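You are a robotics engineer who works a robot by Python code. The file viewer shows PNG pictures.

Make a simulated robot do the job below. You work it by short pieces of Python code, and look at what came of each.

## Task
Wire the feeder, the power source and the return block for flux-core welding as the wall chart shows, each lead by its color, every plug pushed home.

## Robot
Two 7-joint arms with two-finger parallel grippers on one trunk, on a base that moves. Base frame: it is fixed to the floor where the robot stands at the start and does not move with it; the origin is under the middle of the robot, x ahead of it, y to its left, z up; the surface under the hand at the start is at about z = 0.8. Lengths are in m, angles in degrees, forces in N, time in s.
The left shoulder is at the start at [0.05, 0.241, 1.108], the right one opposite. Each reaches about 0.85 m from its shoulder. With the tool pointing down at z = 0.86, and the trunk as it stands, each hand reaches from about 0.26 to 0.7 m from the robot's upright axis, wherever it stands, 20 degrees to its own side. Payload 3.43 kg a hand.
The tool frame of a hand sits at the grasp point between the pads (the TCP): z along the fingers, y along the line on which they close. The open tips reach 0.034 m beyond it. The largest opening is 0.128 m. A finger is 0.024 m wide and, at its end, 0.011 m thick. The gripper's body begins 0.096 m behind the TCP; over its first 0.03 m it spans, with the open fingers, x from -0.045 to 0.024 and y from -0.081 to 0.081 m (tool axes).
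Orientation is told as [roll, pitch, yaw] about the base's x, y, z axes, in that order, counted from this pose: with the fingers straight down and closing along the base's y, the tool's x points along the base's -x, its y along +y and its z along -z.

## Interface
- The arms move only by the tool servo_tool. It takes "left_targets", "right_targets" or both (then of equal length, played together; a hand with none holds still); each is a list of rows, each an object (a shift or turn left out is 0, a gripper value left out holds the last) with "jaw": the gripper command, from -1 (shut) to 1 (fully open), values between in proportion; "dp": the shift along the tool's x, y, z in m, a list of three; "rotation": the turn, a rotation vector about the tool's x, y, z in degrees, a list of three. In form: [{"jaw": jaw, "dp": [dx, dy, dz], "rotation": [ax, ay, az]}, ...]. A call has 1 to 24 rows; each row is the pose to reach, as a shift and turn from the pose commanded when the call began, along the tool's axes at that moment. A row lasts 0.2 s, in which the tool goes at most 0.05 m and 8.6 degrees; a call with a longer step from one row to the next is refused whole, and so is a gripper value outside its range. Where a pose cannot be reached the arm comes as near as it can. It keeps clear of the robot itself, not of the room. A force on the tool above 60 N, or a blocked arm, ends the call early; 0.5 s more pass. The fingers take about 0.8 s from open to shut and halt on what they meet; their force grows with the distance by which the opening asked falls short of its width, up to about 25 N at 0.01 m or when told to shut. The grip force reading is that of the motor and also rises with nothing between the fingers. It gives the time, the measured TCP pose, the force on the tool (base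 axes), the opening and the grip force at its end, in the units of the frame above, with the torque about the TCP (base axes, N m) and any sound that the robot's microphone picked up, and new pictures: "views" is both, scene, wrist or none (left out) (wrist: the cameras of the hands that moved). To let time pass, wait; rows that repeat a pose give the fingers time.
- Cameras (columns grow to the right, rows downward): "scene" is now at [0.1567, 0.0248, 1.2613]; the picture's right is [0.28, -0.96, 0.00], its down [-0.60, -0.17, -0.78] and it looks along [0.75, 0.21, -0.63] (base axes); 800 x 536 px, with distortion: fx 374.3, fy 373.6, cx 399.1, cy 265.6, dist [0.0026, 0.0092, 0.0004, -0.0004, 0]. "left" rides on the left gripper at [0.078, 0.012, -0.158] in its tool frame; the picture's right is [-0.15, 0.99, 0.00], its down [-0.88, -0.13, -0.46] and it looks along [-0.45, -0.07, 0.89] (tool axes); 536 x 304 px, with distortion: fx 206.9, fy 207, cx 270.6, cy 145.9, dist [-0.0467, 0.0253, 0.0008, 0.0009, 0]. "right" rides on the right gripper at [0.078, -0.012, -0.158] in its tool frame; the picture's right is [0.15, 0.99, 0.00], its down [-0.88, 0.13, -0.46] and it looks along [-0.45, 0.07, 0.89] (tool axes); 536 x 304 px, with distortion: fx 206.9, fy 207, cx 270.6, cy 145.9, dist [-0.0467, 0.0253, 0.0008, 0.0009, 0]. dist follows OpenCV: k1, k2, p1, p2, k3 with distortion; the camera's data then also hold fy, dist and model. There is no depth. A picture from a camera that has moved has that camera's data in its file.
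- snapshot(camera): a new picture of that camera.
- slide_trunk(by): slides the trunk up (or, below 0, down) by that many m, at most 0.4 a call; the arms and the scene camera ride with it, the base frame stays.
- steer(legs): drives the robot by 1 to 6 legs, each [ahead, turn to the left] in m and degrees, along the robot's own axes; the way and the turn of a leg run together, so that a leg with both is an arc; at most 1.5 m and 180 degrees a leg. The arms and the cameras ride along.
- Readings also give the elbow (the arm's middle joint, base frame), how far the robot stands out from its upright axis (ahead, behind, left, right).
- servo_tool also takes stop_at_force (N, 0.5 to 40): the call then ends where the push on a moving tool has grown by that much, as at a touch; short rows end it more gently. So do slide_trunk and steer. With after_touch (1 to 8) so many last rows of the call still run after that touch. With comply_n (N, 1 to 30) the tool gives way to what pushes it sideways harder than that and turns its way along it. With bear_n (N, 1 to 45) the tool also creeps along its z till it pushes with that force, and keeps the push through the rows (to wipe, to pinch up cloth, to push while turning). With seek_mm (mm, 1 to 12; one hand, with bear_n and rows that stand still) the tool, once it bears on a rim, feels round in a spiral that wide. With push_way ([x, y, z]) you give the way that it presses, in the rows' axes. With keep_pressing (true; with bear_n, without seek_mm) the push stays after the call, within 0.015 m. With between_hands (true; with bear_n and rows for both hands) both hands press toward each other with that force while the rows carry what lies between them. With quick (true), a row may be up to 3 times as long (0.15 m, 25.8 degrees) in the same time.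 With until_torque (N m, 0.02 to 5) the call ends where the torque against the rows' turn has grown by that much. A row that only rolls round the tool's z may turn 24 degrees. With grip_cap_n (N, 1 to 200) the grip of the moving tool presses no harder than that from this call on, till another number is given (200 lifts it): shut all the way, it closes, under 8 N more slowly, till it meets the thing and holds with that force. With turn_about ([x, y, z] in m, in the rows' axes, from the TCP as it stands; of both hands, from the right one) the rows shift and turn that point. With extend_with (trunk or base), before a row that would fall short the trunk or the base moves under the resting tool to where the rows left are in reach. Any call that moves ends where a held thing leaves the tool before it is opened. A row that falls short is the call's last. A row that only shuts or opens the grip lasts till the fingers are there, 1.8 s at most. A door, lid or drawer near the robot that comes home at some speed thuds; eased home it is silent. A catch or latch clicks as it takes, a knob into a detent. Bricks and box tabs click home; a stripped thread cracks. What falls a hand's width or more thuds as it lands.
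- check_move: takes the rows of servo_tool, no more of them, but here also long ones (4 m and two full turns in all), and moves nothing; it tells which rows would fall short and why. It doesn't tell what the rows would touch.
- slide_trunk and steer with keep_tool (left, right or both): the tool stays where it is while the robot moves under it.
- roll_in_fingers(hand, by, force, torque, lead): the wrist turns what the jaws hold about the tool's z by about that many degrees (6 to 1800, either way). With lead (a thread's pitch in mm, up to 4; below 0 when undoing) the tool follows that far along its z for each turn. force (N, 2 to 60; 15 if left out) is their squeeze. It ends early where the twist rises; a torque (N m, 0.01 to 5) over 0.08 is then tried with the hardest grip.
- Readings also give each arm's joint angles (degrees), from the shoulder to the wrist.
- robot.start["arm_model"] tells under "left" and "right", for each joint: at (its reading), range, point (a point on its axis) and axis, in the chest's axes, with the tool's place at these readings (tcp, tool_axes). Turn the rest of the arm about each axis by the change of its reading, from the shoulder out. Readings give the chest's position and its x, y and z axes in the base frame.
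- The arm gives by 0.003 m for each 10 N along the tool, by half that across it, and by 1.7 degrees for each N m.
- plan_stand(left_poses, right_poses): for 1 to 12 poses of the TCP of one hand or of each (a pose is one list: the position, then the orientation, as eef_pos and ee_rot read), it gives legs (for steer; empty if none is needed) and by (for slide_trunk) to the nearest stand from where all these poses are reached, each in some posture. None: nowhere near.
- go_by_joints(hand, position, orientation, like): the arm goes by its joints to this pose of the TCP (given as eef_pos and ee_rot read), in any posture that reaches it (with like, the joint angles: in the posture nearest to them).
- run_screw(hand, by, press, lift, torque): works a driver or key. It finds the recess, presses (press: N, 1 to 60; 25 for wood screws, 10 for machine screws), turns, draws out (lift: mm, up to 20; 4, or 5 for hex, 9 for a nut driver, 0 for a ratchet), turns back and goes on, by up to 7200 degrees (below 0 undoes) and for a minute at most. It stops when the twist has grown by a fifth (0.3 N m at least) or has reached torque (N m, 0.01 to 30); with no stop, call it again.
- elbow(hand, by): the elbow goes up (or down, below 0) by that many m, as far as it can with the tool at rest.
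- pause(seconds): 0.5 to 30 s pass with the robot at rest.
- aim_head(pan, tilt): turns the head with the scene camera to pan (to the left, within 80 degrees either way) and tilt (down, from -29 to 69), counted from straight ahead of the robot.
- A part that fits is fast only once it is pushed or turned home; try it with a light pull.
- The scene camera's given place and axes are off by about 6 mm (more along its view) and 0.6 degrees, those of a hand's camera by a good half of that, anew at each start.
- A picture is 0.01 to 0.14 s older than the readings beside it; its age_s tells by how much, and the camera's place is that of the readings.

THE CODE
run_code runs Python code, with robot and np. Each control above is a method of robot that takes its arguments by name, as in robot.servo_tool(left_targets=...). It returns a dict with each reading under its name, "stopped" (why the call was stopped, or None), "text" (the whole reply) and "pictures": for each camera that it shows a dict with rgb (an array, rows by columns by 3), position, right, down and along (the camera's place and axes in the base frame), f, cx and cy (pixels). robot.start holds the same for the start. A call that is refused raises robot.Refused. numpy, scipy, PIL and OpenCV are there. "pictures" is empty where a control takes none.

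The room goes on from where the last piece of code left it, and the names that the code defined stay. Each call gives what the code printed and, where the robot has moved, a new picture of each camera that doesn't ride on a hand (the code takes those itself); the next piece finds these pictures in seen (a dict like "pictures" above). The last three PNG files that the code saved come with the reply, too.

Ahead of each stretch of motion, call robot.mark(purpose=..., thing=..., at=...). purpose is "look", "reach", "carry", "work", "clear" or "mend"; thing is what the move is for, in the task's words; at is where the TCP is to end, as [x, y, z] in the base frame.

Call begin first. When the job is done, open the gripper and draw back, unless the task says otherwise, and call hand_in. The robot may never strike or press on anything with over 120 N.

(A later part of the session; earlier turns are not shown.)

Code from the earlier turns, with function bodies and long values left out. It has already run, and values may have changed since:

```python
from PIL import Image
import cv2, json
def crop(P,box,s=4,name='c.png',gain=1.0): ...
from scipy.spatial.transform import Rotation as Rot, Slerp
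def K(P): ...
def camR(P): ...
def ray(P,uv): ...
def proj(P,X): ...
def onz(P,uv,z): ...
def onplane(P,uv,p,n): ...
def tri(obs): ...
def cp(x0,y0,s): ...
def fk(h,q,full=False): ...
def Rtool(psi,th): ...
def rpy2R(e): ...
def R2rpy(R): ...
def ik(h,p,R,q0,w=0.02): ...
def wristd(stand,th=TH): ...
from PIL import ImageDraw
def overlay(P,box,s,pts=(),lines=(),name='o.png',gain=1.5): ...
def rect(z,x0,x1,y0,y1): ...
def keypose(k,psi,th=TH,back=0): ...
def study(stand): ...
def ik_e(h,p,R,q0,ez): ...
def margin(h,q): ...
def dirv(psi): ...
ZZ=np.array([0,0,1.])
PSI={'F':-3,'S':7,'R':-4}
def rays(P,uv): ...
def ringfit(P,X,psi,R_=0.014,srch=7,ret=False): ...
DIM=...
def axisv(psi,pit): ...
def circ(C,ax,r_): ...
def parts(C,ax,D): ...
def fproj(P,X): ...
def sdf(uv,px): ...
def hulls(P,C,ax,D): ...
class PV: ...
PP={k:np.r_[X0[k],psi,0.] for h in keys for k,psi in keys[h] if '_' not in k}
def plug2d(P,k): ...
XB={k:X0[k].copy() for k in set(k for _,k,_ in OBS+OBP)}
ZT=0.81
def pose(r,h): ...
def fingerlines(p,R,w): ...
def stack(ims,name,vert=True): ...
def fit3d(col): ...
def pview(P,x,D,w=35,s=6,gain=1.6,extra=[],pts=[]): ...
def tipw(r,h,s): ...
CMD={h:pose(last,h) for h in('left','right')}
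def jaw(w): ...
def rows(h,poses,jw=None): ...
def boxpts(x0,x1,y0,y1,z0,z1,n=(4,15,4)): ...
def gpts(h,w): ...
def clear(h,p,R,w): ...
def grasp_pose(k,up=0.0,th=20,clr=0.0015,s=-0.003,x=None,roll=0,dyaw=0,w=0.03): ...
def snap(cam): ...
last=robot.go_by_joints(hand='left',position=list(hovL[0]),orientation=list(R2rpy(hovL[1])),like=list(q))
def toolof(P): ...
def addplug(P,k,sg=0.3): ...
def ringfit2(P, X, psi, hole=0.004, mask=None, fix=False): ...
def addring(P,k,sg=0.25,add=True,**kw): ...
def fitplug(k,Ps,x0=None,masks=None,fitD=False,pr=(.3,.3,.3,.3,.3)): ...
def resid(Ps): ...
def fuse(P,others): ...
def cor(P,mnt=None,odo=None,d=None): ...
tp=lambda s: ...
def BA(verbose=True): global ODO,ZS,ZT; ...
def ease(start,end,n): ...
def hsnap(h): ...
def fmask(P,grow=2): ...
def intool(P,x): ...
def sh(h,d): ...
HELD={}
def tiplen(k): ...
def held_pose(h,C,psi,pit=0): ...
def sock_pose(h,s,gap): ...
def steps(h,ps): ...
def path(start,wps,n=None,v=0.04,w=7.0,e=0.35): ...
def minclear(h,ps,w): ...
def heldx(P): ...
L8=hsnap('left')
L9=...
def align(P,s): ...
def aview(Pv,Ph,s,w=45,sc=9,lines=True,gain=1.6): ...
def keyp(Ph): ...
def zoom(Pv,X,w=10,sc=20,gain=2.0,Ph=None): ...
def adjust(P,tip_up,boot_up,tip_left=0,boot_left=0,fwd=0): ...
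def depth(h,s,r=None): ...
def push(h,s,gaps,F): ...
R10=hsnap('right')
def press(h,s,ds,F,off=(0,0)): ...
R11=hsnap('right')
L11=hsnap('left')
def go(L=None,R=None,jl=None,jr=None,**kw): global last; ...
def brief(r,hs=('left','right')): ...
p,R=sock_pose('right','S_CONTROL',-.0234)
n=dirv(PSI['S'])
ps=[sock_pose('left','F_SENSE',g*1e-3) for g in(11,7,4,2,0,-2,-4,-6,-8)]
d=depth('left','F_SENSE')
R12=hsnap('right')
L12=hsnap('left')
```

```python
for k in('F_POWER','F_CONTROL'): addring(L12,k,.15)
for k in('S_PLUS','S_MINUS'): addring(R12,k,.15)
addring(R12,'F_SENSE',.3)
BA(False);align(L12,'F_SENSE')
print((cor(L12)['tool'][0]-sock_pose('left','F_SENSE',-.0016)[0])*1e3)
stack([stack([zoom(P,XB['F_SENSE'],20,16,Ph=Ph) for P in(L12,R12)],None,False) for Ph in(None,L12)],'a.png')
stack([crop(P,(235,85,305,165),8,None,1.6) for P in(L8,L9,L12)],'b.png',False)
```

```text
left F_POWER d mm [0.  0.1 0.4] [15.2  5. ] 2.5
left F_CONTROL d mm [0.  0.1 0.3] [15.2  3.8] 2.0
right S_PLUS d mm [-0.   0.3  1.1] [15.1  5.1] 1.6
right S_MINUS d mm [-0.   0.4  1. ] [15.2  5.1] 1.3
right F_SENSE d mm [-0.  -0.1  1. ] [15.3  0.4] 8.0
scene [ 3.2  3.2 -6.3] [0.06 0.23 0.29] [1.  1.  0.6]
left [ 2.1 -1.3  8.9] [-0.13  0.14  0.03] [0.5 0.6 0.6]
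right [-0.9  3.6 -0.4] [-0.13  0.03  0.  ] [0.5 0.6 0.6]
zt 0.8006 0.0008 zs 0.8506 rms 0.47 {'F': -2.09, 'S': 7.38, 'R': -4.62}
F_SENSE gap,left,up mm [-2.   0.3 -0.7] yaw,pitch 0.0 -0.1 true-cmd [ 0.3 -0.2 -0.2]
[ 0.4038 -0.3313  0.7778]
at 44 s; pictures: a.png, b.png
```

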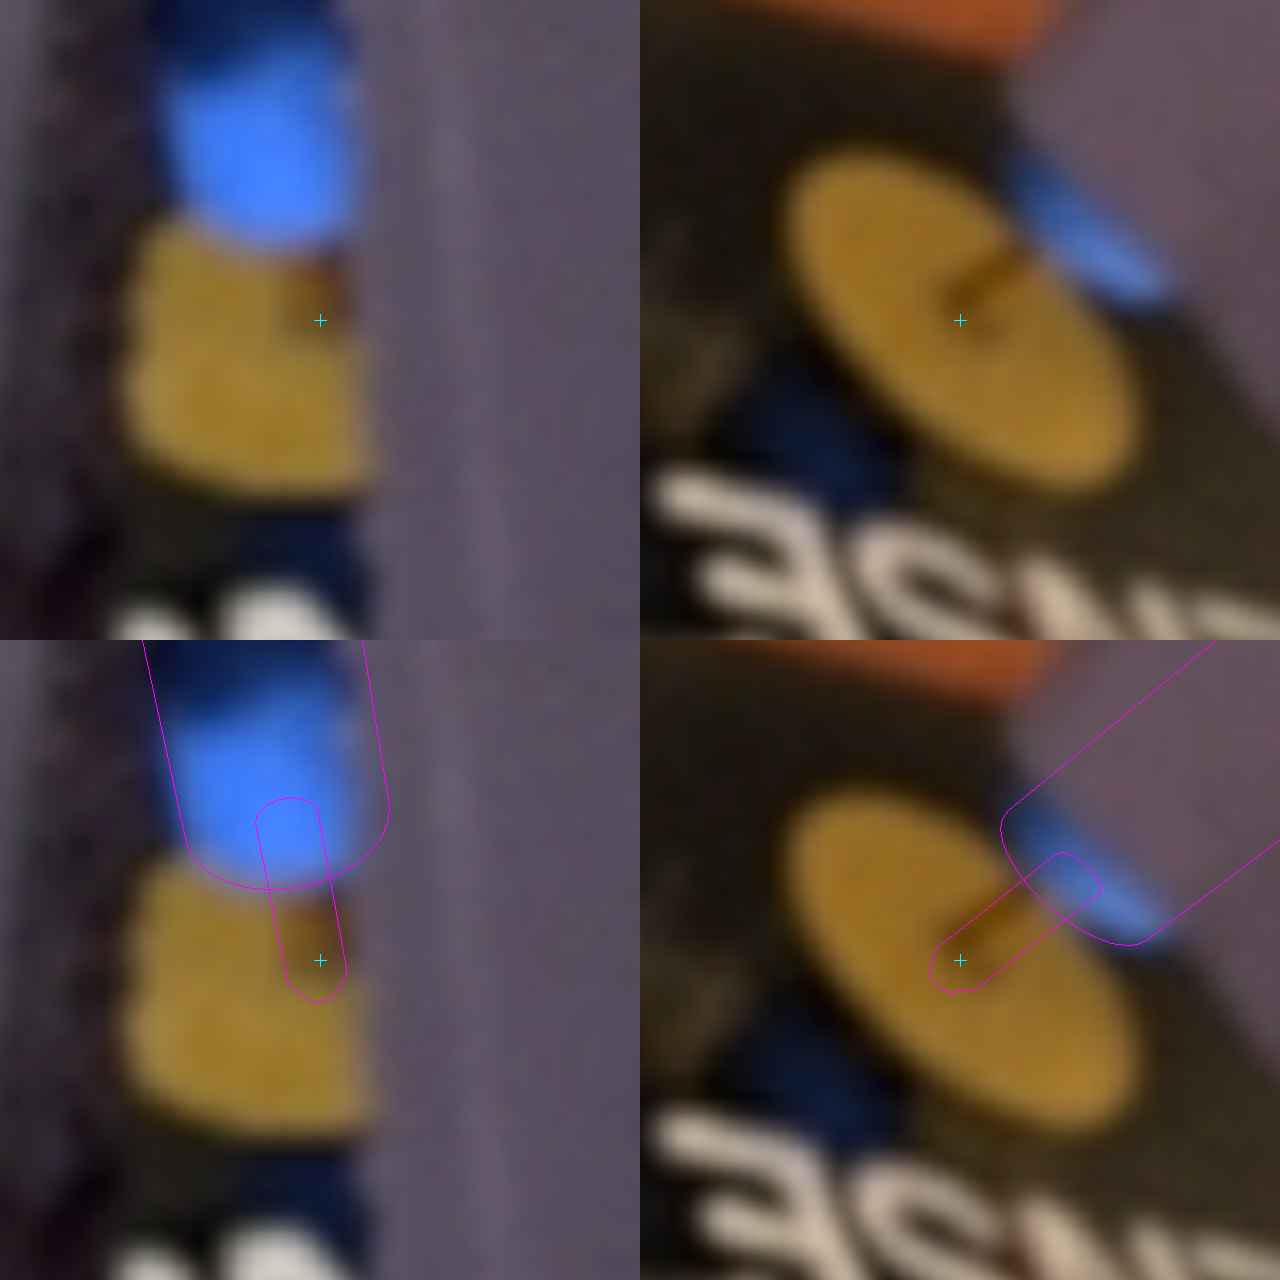

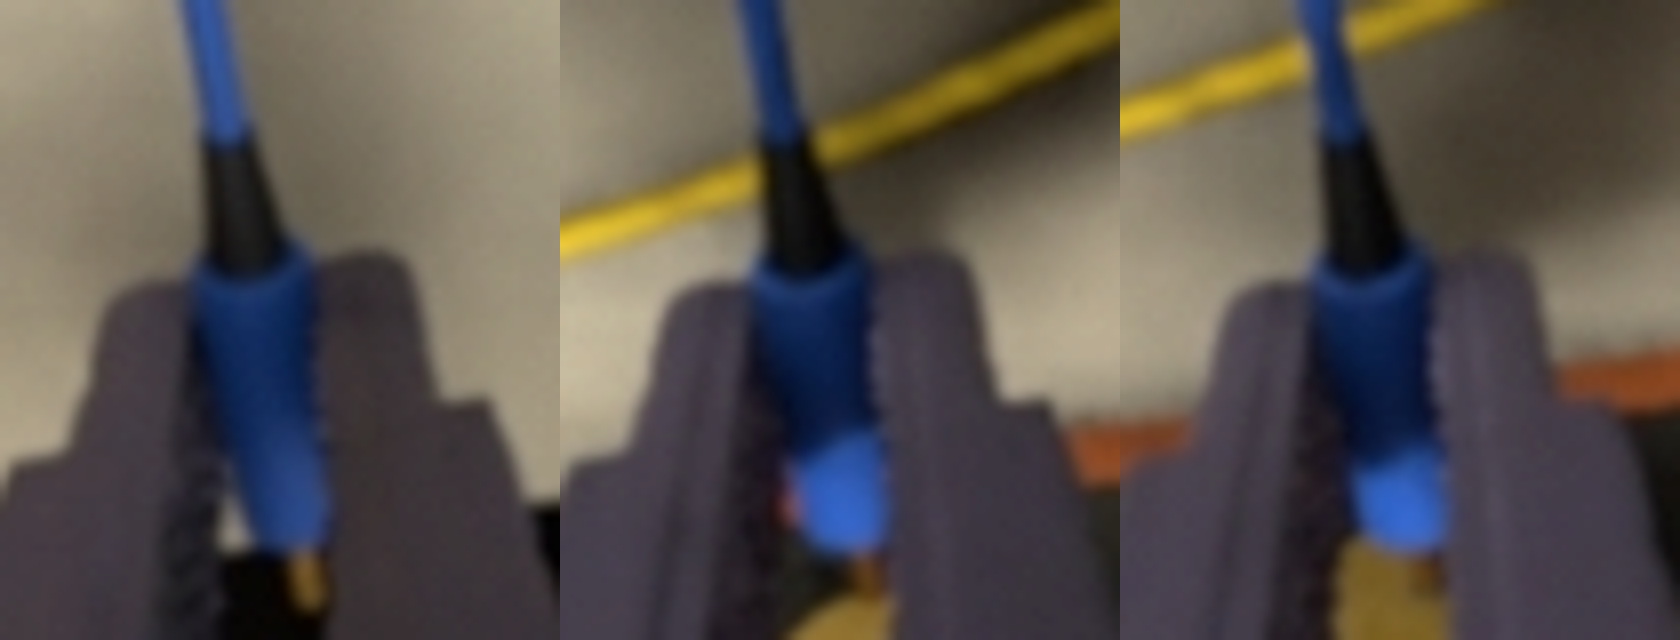

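```python
CMD['left']=sock_pose('left','F_SENSE',-.002);CMD['right']=cor(R12)['tool']
def sp(h,s,g,off=(0,0)):
    p,R=sock_pose(h,s,-g*1e-3);return p+(np.cross(ZZ,dirv(PSI[s[0]]))*off[0]+ZZ*off[1])*1e-3,R
go(L=[sp('left','F_SENSE',g,(0,1.1)) for g in(2.5,4,6,8,10)],stop_at_force=10);d=depth('left','F_SENSE');print(d)
if not last['stopped'] and d[0]>6:
    go(L=[sp('left','F_SENSE',g,(0,1.1)) for g in(12,14,16,18,20,21.5,23)],stop_at_force=20);print(depth('left','F_SENSE'))
R13=hsnap('right');L13=hsnap('left')
stack([aview(L13,L13,'F_SENSE',lines=False),aview(R13,L13,'F_SENSE',lines=False)],'b.png',False)
```

```text
t 45.4 stopped None
left [0.5986 0.4493 0.8795] [0.0, -12.1, -2.2] err [-3.9 -0.1 -0.7] [ 0.   0.8 -0. ] F [-4.2, -0.2, 0.5] M [-0.01, 0.08, 0.0] w 0.0126 24.8 q [47.7, 52.2, -46.3, 103.4, -120.9, 93.8, -136.3]
[ 5.7 -0.3 -0.2]
right cam-cmd [0.2 1.7 1. ] read-cmd [-0.3 -0.6  0.6]
left cam-cmd [-2.6 -0.6  0.1] read-cmd [-3.9 -0.1 -0.7]
at 45 s; pictures: scene, b.png
```

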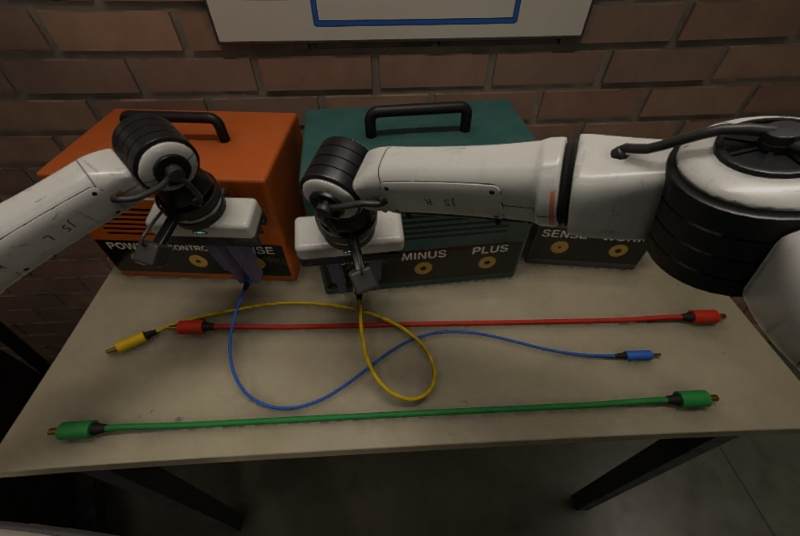

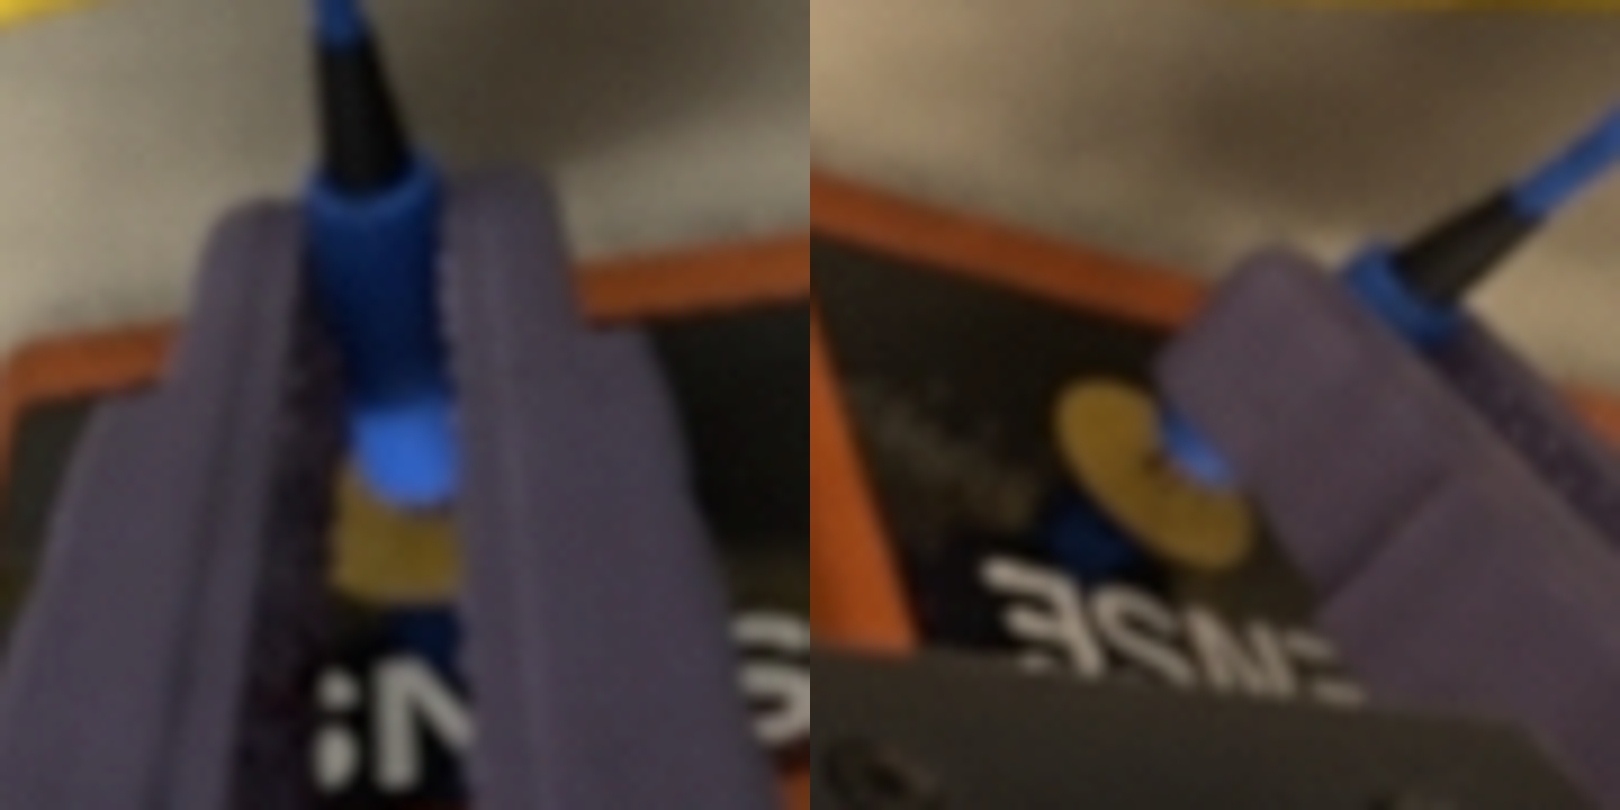

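```python
def sp(h,s,g,off=(0,0),pit=0):
    n=dirv(PSI[s[0]]);T=XB[s]+(n*g+np.cross(ZZ,n)*off[0]+ZZ*off[1])*1e-3
    return held_pose(h,T-axisv(PSI[s[0]],pit)*tiplen(HELD[h][0]),PSI[s[0]],pit)
gs=[12.5,15,17.5,20,22,24,25.5]
go(L=[sp('left','F_SENSE',g,(0,np.interp(g,[10,25],[1.3,2.2])),np.interp(g,[10,25],[.4,1.5])) for g in gs],stop_at_force=18);print(depth('left','F_SENSE'))
R13=snap('right');L13=snap('left')
stack([aview(L13,L13,'F_SENSE',lines=False),aview(R13,L13,'F_SENSE',lines=False)],'b.png',False)
```

```text
t 47.0 stopped None
left [0.609  0.4491 0.8805] [0.0, -12.4, -2.2] err [-8.3  0.2  0.4] [ 0.1  2.  -0. ] F [-21.2, 1.0, 3.2] M [0.04, 0.37, 0.04] w 0.0126 25.0 q [48.5, 51.2, -46.8, 101.3, -121.5, 93.4, -137.2]
{'heard': 'snap'}
[16.3 -0.1  1.1]
at 47 s; pictures: scene, b.png
```

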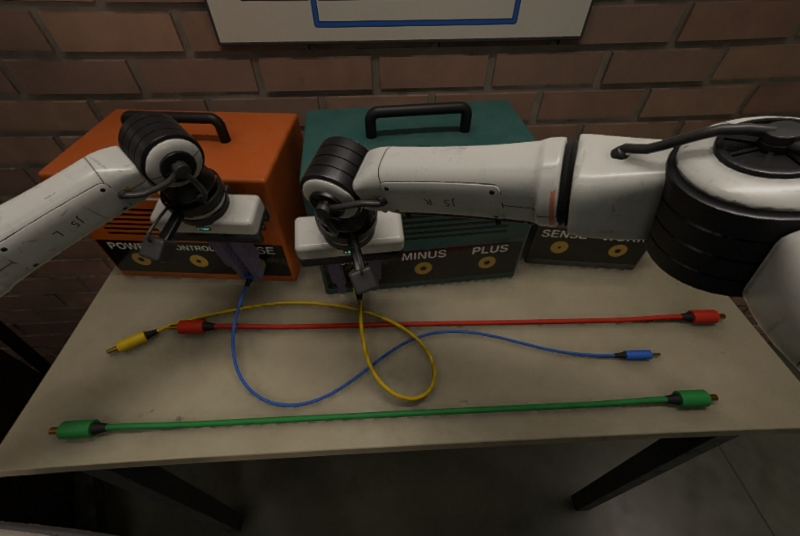

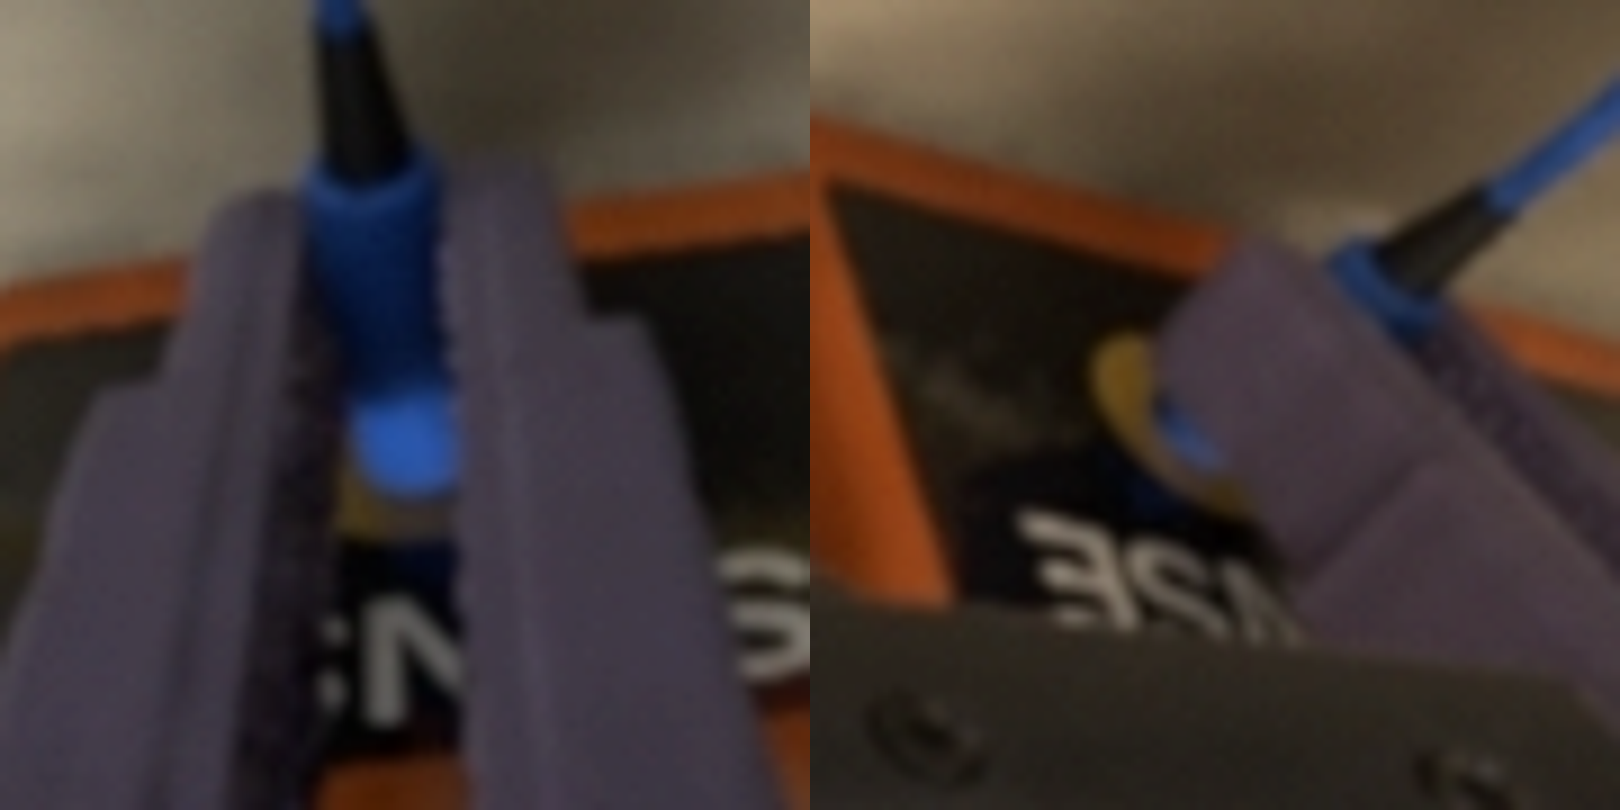

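```python
go(L=[sp('left','F_SENSE',20,(0,1.6),.8),sp('left','F_SENSE',16,(0,1.),.1)]+[sp('left','F_SENSE',14.3,(0,.7),0)]*3);print(depth('left','F_SENSE'))
for k in('S_PLUS','S_MINUS'): addring(R10,k,.15)
BA(False);align(R10,'S_CONTROL')
def topview(P,z=0.805,xr=(.3,.72),yr=(-.36,.74),s=1400,name='t.png',gain=1.6):
    Q=cor(P);xs=np.arange(xr[1],xr[0],-1/s);ys=np.arange(yr[1],yr[0],-1/s);Y,X=np.meshgrid(ys,xs)
    uv=fproj(Q,np.stack([X,Y,np.full_like(X,z)],-1)).astype(np.float32)
    im=Image.fromarray(cv2.remap(np.clip(P['rgb']*gain,0,255).astype(np.uint8),uv[...,0],uv[...,1],cv2.INTER_CUBIC));d=ImageDraw.Draw(im,'RGBA')
    for x in np.arange(np.ceil(xr[0]*20)/20,xr[1],.05): v=(xr[1]-x)*s;d.line([0,v,im.width,v],fill=(0,255,255,60));d.text((2,v),'%.2f'%x,fill=(0,255,255))
    for y in np.arange(np.ceil(yr[0]*20)/20,yr[1],.05): u=(yr[1]-y)*s;d.line([u,0,u,im.height],fill=(0,255,255,60));d.text((u+2,2),'%.2f'%y,fill=(0,255,255))
    if name: im.save(name)
    return im
P14=snap('scene');topview(P14,name='a.png')
topview(L9,.804,(.46,.64),(.42,.68),4000,'b.png',1.3)
```

```text
t 48.1 stopped None
left [0.6089 0.4491 0.8804] [0.0, -12.7, -2.2] err [ 2.1 -0.2  0.6] [ 0.   0.2 -0. ] F [1.5, -0.7, -0.9] M [-0.04, -0.15, -0.04] w 0.0126 24.9 q [48.4, 51.6, -46.8, 102.1, -121.6, 93.3, -136.8]
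{'left_mean force': [2.1, -0.17, -0.48], 'right_mean force': [0.46, -0.14, -0.8]}
[16.3 -0.1  1.2]
right S_PLUS d mm [-0.   0.2  0.5] [15.   5.1] 1.4
right S_MINUS d mm [-0.   0.3  0.7] [15.1  5.1] 1.3
scene [ 3.2  3.2 -6.3] [0.06 0.22 0.29] [0.9 1.  0.6]
left [ 2.1 -1.3  8.9] [-0.13  0.14  0.03] [0.5 0.6 0.6]
right [-0.9  3.5 -0.4] [-0.14  0.03 -0.  ] [0.5 0.6 0.6]
zt 0.8007 0.0007 zs 0.8507 rms 0.47 {'F': -2.09, 'S': 7.37, 'R': -4.62}
S_CONTROL gap,left,up mm [-11.   -0.2   0.2] yaw,pitch 0.3 -0.2 true-cmd [-2.7 -0.7 -0.2]
at 48 s; pictures: scene, a.png, b.png
```

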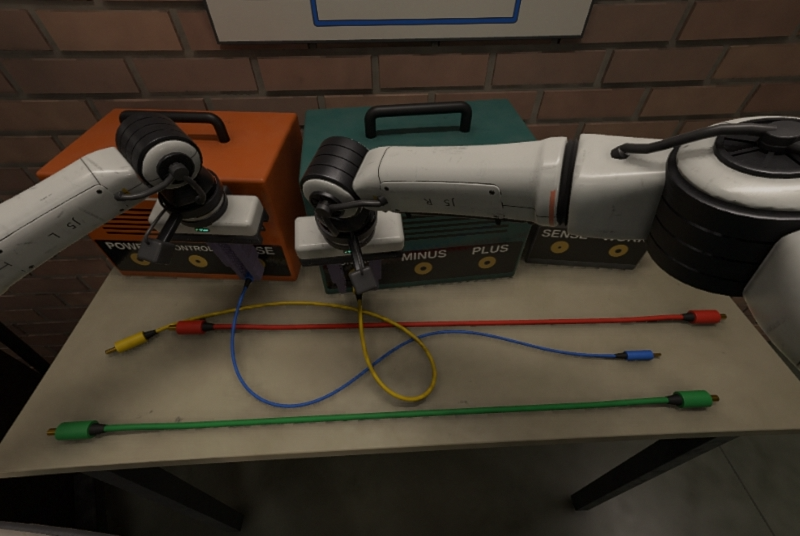

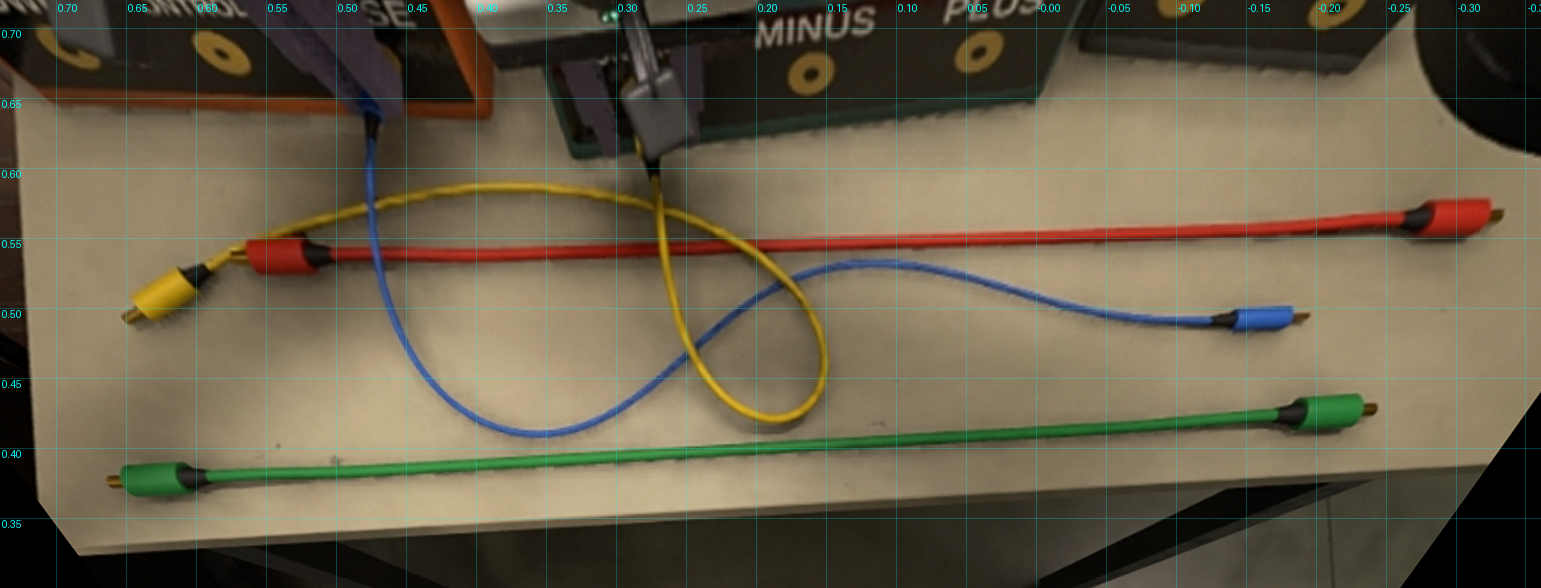

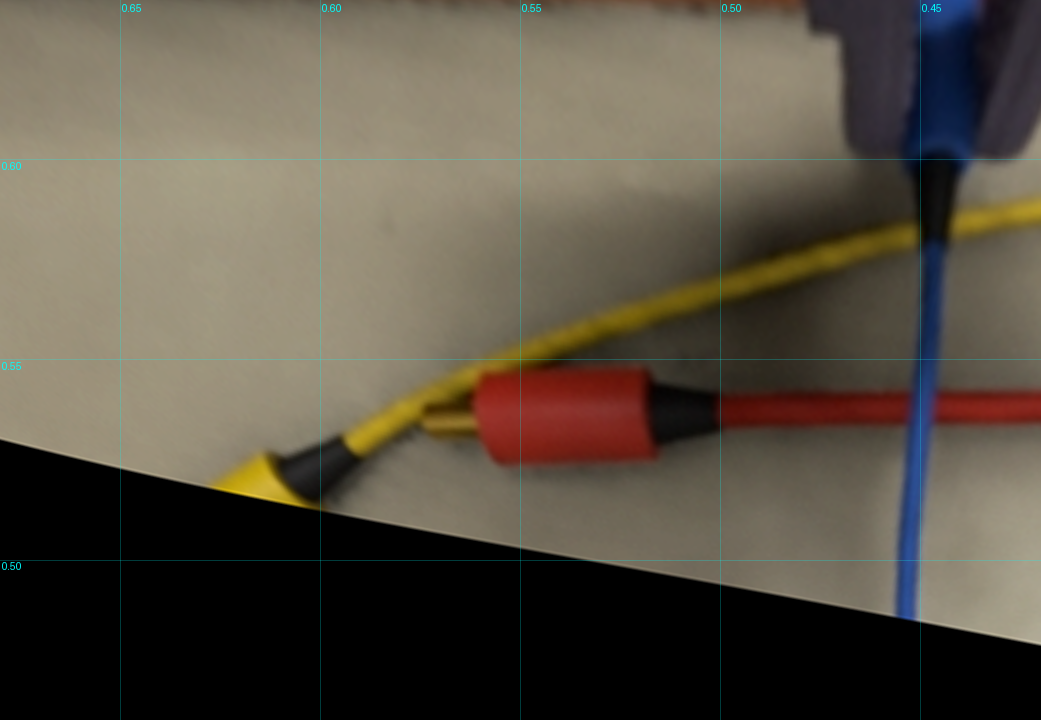

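```python
x,D=fitplug('rL',[L9],pr=(.3,.3,300,.3,300),x0=np.r_[XB['rL'],94,1.]);print(x,XB['rL']);PP['rL']=x
def back(g,psi,d,up=0): return (g[0]-dirv(psi)*d+ZZ*up,g[1])
g4=grasp_pose('rL',th=4,clr=.0012);land=back(g4,PP['rL'][3],.04);hovL=back(land,0,0,.065)
hovR=grasp_pose('rR',.07,th=17,x=np.r_[.555,-.105,.8105,-88,0])
robot.mark(purpose='clear',thing='blue plug',at=list(sh('left',[-.02,0,.05])[0]))
go(L=[sp('left','F_SENSE',15.5,(0,.8))],jl=jaw(.028))
pl=path(CMD['left'],[sh('left',[-.012,0,.04]),(np.array([.54,.462,.94]),Rtool(25,12)),hovL],n=19)
pr=path(CMD['right'],[sh('right',[-.015,0,.045]),(np.array([.51,.17,.96]),Rtool(-15,17)),(np.array([.53,-.02,.95]),Rtool(-65,17)),hovR],n=19)
print(steps('left',pl),steps('right',pr),minclear('left',pl,.03),minclear('right',pr,.04))
ck=robot.check_move(left_targets=rows('left',pl),right_targets=rows('right',pr))['text'];print(ck)
if ck.startswith('every row'):
    robot.mark(purpose='reach',thing='red lead, left plug',at=list(pl[-1][0]))
    go(L=pl,R=pr)
    L15=hsnap('left');R15=hsnap('right');P15=snap('scene')
    stack([crop(P,(0,0,536,230),3,None,1.3) for P in(L15,R15)],'a.png');crop(P15,(220,240,400,320),7,'b.png',2)
```

```text
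[ 0.5336  0.5344  0.8111 91.978   1.0245] [0.5335 0.5336 0.8111]
t 48.9 stopped None
left [0.609  0.4491 0.8803] [0.1, -12.3, -2.3] err [ 1.  -0.2  0.4] [ 0.1  0.6 -0.1] F [0.3, -0.5, 0.2] M [0.01, -0.01, 0.01] w 0.0277 0.1 q [48.6, 51.4, -46.9, 101.6, -121.3, 93.5, -137.0]
(np.float64(0.025), np.float64(5.8)) (np.float64(0.038), np.float64(5.9)) (0.0107, 'F') (0.0149, 'S')
every row is in reach
t 53.8 stopped None
left [0.5341 0.4886 0.9025] [0.6, -4.2, 92.0] err [-1.1 -1.1  0.9] [0.2 0.6 0.1] F [0.4, -0.3, -0.5] M [-0.04, -0.01, 0.01] w 0.0277 0.1 q [54.3, 59.9, -52.6, 107.1, -107.1, 103.6, -40.0]
right [ 0.554  -0.0921  0.9102] [0.2, -17.0, -88.1] err [-0.6  1.4  2. ] [ 0.  -0.2 -0. ] F [-0.2, 0.0, -0.2] M [0.01, -0.02, 0.0] w 0.04 0.1 q [98.4, 30.5, -110.5, 85.5, -93.9, 86.2, -45.4]
left cam-cmd [-0.8  0.6  0. ] read-cmd [-1.1 -1.1  0.9]
right cam-cmd [-0.2  0.   3.7] read-cmd [-0.6  1.4  2. ]
at 54 s; pictures: scene, a.png, b.png
```

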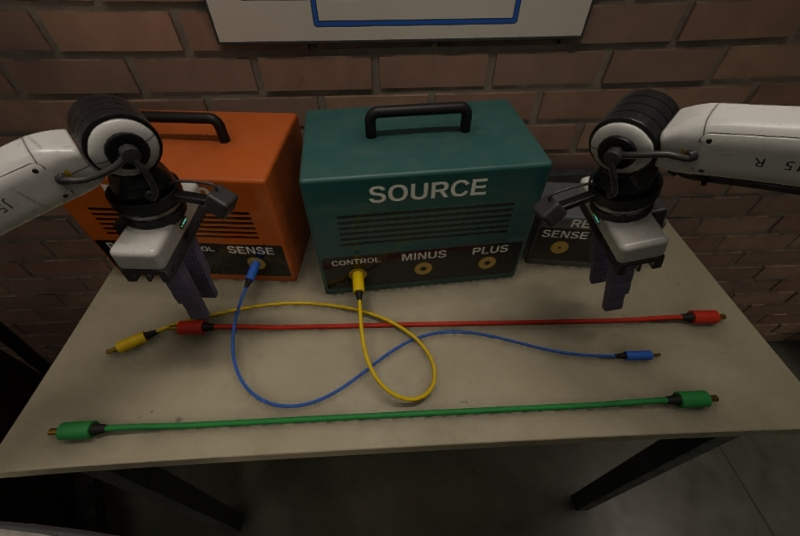

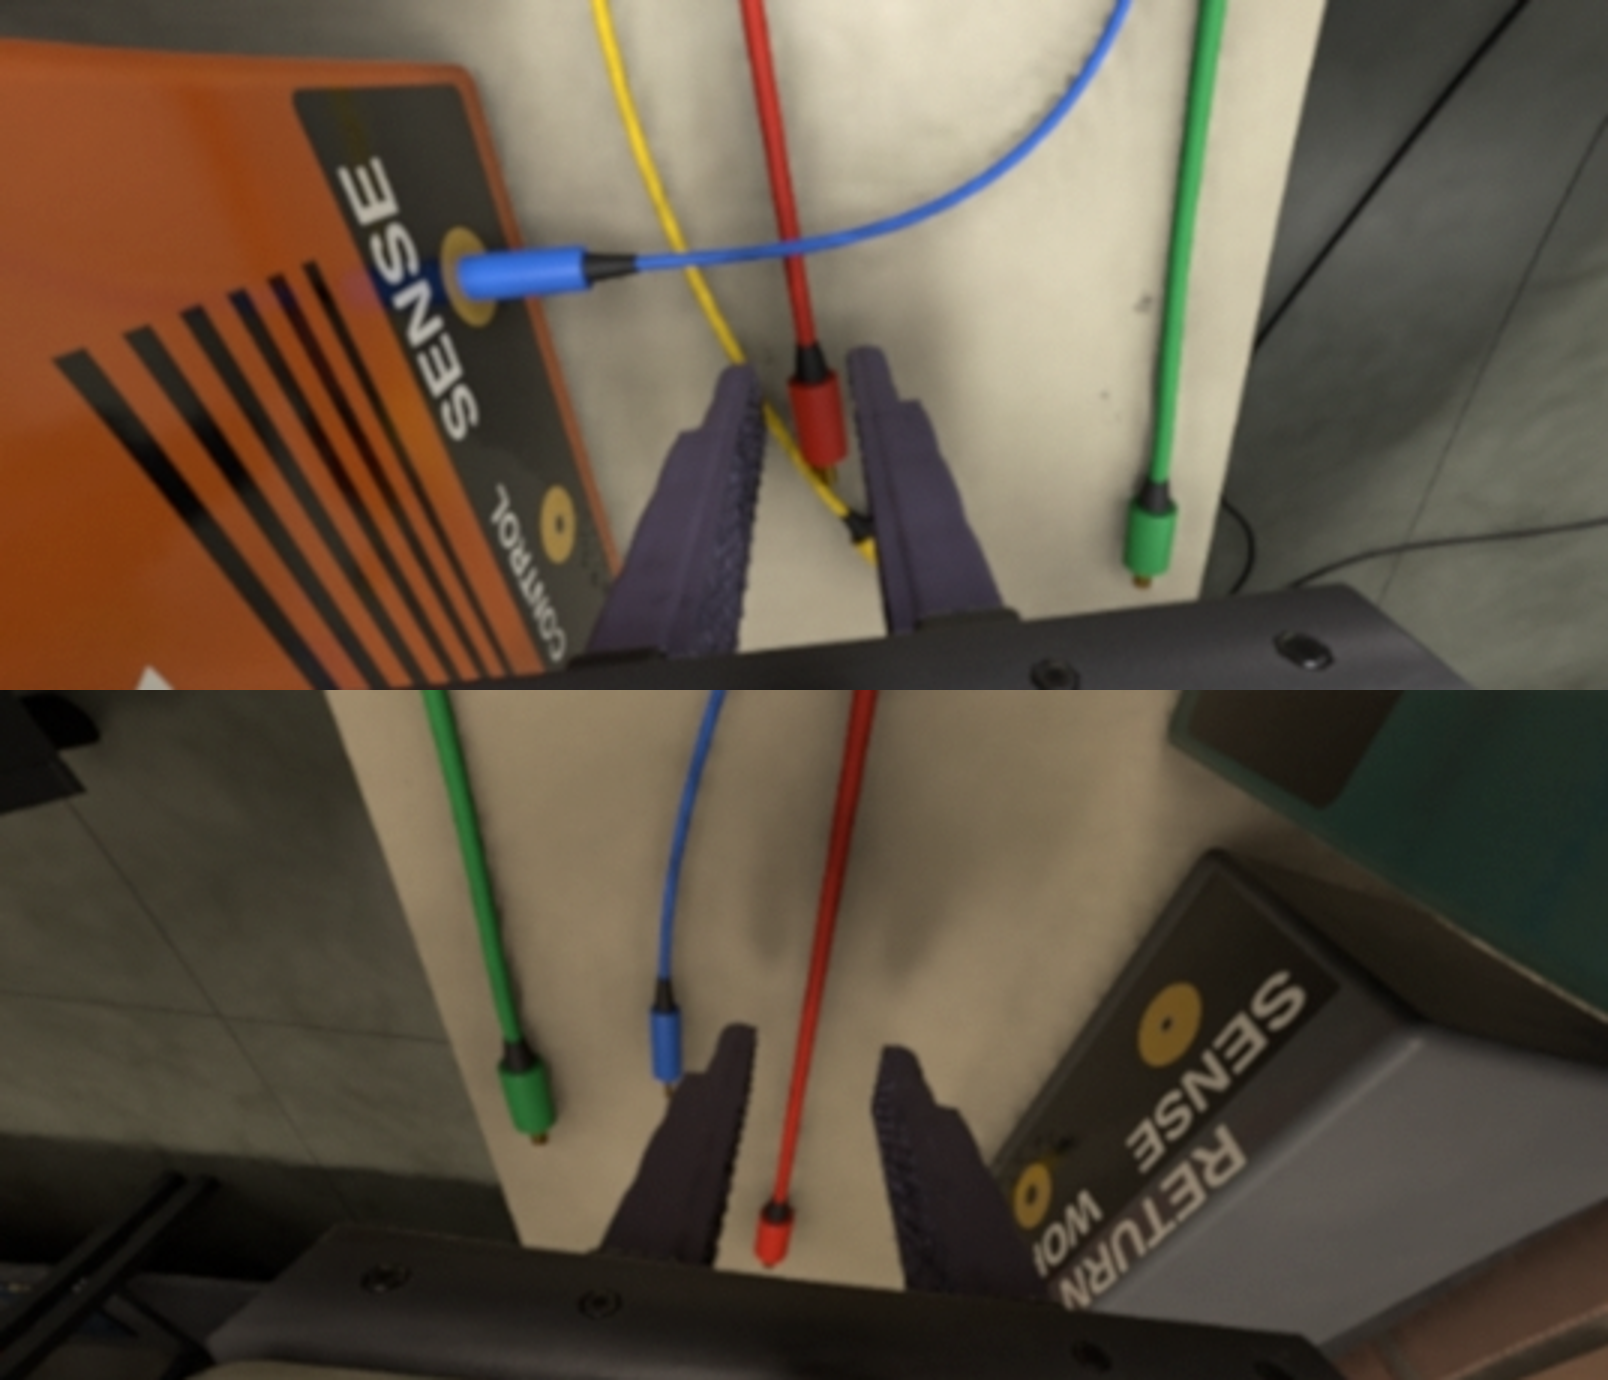

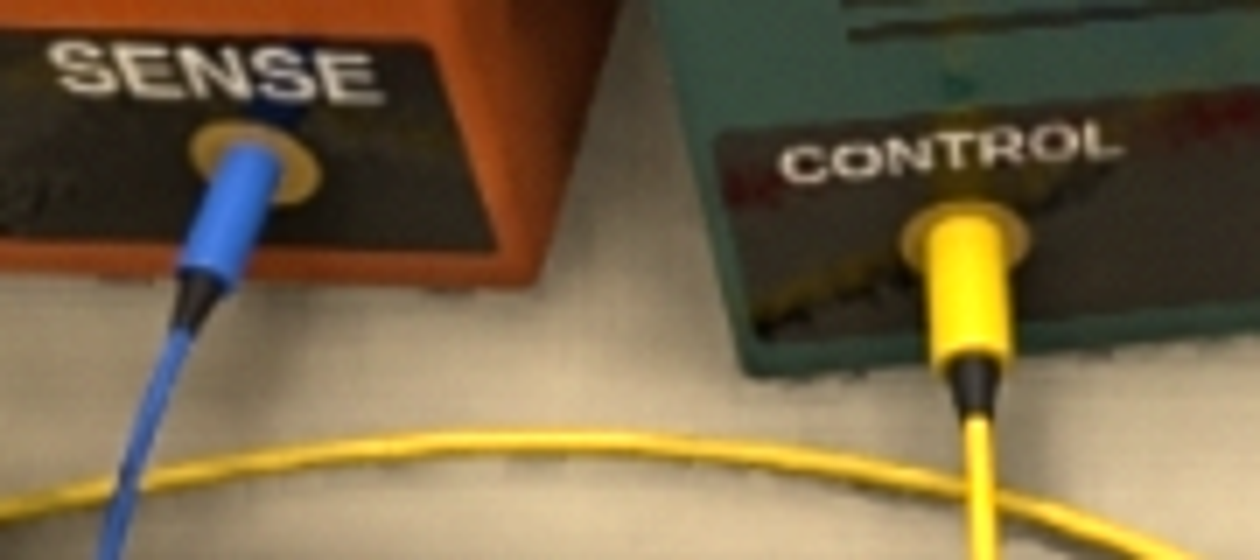

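```python
addring(L15,'F_CONTROL',.3);addplug(L15,'gL');addring(R15,'R_SENSE',.2);addplug(R15,'gR');addplug(R15,'rR')
BA(False)
for h,P in(('left',L15),('right',R15)): print((cor(P)['tool'][0]-CMD[h][0])*1e3);CMD[h]=cor(P)['tool']
def ontable(k,P,x0=None,grow=2):
    x0=(PP[k] if x0 is None else np.array(x0,float)).copy();x0[2]=ZT+DIM[k[0]][0];x0[4]=1.0
    for _ in range(2): x0,D=fitplug(k,[P],x0=x0,masks=[fmask(P,grow)] if P['cam']!='scene' else None,pr=(.3,.3,300,.3,300))
    PP[k]=x0;print(k,x0);return x0
ontable('rL',L15);psi=PP['rL'][3]
g4=grasp_pose('rL',th=4,clr=.0015);g16=grasp_pose('rL',th=15,clr=.001);g8=grasp_pose('rL',th=8,clr=.0013)
pl=[back(g4,psi,.04,u) for u in(.055,.035,.015,.004,0)]+[back(g4,psi,d) for d in(.033,.022,.01)]+[back(g8,psi,.002),grasp_pose('rL',th=13,clr=.001),g16]
go(L=pl)
L16=hsnap('left');crop(L16,(0,0,536,230),3,'a.png',1.3)
```

```text
left F_CONTROL d mm [ 0.   0.9 -0.5] [15.1  2.8] 1.9
left gL [-0.3 -0.1] [-0.1  0.3  0.9 -1.3] 4.0
right R_SENSE d mm [-0.1 -0.7 -0.3] [15.2  2.2] 1.3
right gR [0.  0.2] [ 0.1  0.3 -0.5  0.4] 3.4
right rR [-0.1 -0.6] [-0.1 -0.9 -0.8  0. ] 4.7
scene [ 3.2  3.4 -6.5] [0.08 0.22 0.29] [0.9 1.  0.6]
left [ 2.  -1.3  8.7] [-0.14  0.16  0.03] [0.5 0.5 0.6]
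right [-0.9  3.3 -0.6] [-0.2   0.03 -0.01] [0.5 0.6 0.6]
zt 0.8006 0.0007 zs 0.8508 rms 0.47 {'F': -2.08, 'S': 7.38, 'R': -4.61}
[-0.6368 -0.5565  0.5233]
[-0.171   0.9283  2.1516]
rL [ 0.5334  0.5346  0.8112 90.4921  1.0328]
t 56.4 stopped None
left [0.5336 0.5255 0.8367] [0.0, -14.9, 90.4] err [ 0.1  1.  -0.9] [-0.1 -0.  -0.1] F [0.5, -1.0, -0.7] M [-0.01, 0.01, 0.0] w 0.0277 0.1 q [49.7, 58.7, -59.5, 104.6, -120.2, 101.1, -41.8]
left cam-cmd [ 0.8  0.7 -1.4] read-cmd [ 0.1  1.  -0.9]
at 57 s; pictures: scene, a.png
```

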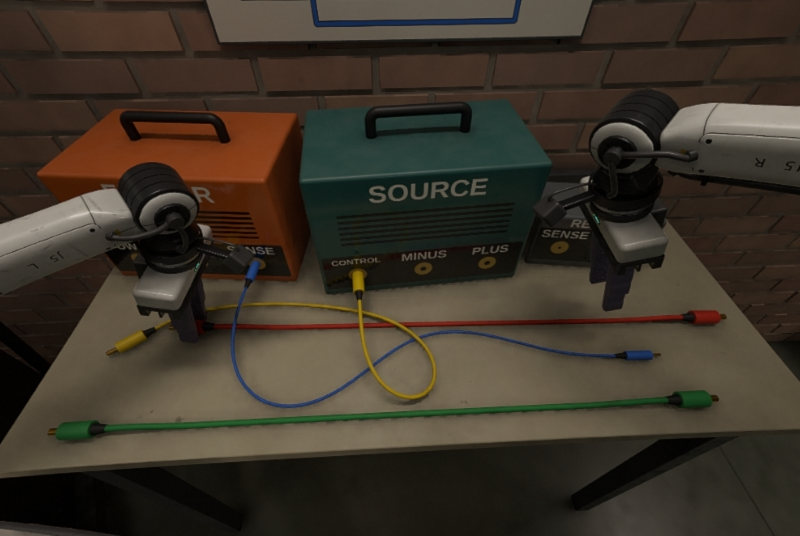

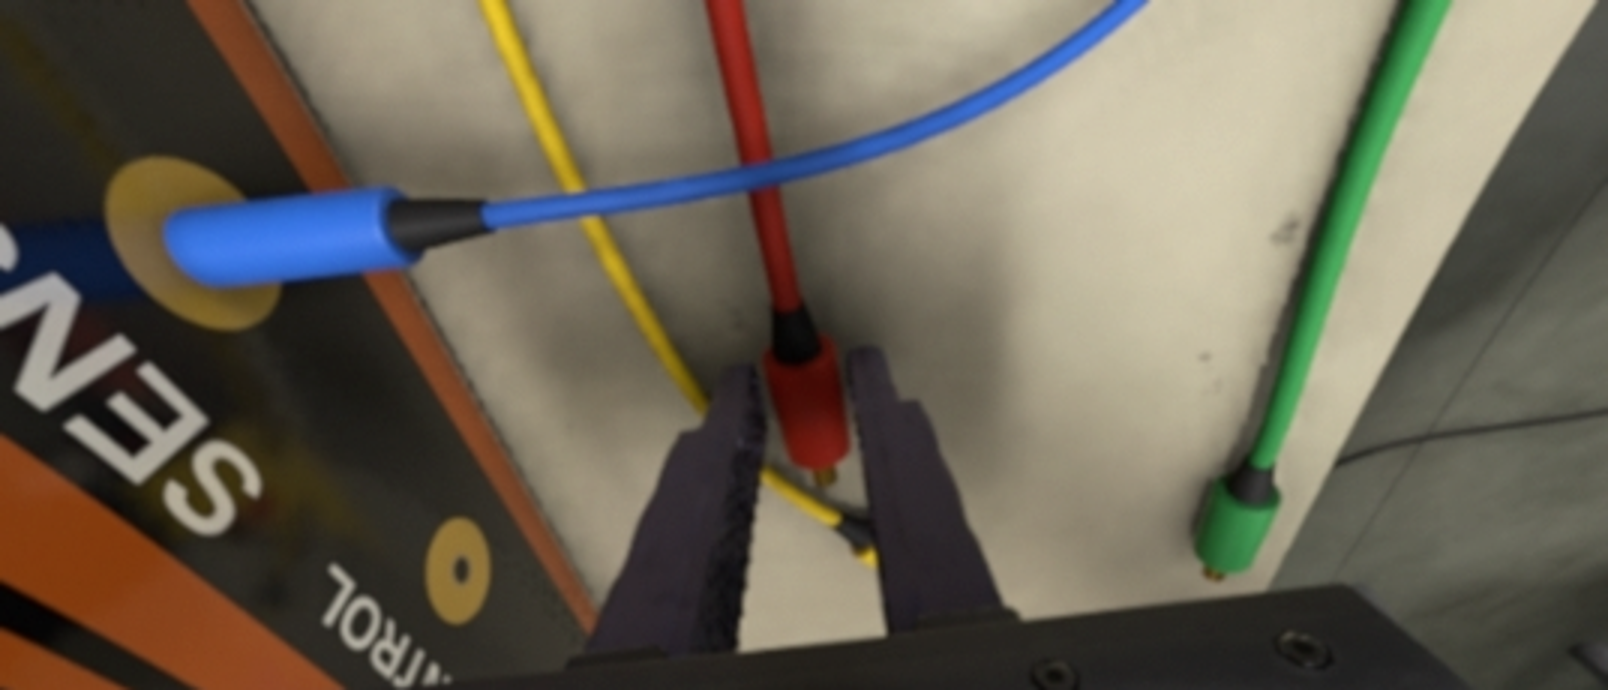

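```python
def setheld(P,k,tip=1.2,boot=.2):
    h=P['cam'];x=ontable(k,P,grow=1).copy();x[4]=0;c_,a_=intool(P,x);print('in tool',c_,a_);c_[1]=0;a_[1]=0;HELD[h]=(k,c_,a_/np.linalg.norm(a_));adjust(P,tip,boot)
addring(L16,'F_CONTROL',.2);addplug(L16,'gL');BA(False);print((cor(L16)['tool'][0]-CMD['left'][0])*1e3);CMD['left']=cor(L16)['tool']
setheld(L16,'rL')
go(L=[CMD['left']],jl=-1)
L17=hsnap('left')
pl=path(CMD['left'],[held_pose('left',[.535,.54,.835],90),held_pose('left',[.545,.595,.858],62),held_pose('left',[.567,.635,.856],22),sock_pose('left','F_POWER',.012)],n=18)
print(steps('left',pl),minclear('left',pl,.021))
ck=robot.check_move(left_targets=rows('left',pl+[sock_pose('left','F_POWER',-.025)]))['text'];print(ck)
if ck.startswith('every row') and .0195<last['left_width']<.023:
    robot.mark(purpose='carry',thing='red plug to feeder POWER',at=list(pl[-1][0]))
    go(L=pl)
    L18=hsnap('left');R18=hsnap('right');P18=snap('scene')
    stack([crop(P,(0,0,536,230),3,None,1.3) for P in(L18,R18)],'a.png')
    stack([crop(P,(235,85,305,175),7,None,1.6) for P in(L16,L17,L18)],'b.png',False)
```

```text
left F_CONTROL d mm [ 0.   1.  -1.5] [15.4  4. ] 1.6
left gL [0.7 0.1] [ 1.2  0.6  1.6 -1.7] 4.7
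scene [ 3.3  3.3 -6.5] [0.07 0.22 0.29] [0.9 1.  0.6]
left [ 2.  -1.3  8.7] [-0.13  0.15  0.02] [0.5 0.5 0.6]
right [-0.9  3.3 -0.6] [-0.2   0.03 -0.02] [0.5 0.6 0.6]
zt 0.8007 0.0007 zs 0.8508 rms 0.46 {'F': -2.08, 'S': 7.38, 'R': -4.6}
[ 1.0427  0.4528 -0.3478]
rL [ 0.5335  0.5338  0.8112 91.7406  1.0083]
in tool [-0.0018  0.001   0.0275] [-0.9662  0.0213  0.257 ]
t 57.3 stopped None
left [0.5336 0.5255 0.8367] [0.0, -14.9, 90.4] err [-0.9  0.5 -0.5] [-0.   0.1 -0.1] F [0.3, -0.2, 0.5] M [0.0, -0.04, 0.0] w 0.0209 24.7 q [49.7, 58.7, -59.5, 104.5, -120.2, 101.0, -41.8]
{'left_mean force': [0.03, -0.1, -0.05], 'right_mean force': [0.19, 0.43, 0.18]}
left cam-cmd [-0.2  0.4 -1.1] read-cmd [-0.9  0.5 -0.5]
(np.float64(0.019), np.float64(5.8)) (0.0304, 'F')
every row is in reach
t 61.4 stopped None
left [0.588  0.6507 0.8774] [-0.1, -14.1, -2.1] err [-1.1  0.8  1.2] [-0.1 -0.  -0. ] F [0.7, -0.3, -0.7] M [0.01, 0.0, 0.05] w 0.0209 25.1 q [48.2, 81.0, -56.0, 94.5, -101.1, 69.6, -160.8]
left cam-cmd [ 0.4  0.5 -0. ] read-cmd [-1.1  0.8  1.2]
right cam-cmd [-0.  -0.8  1.5] read-cmd [-0.4  0.6 -0.3]
at 61 s; pictures: scene, a.png, b.png
```

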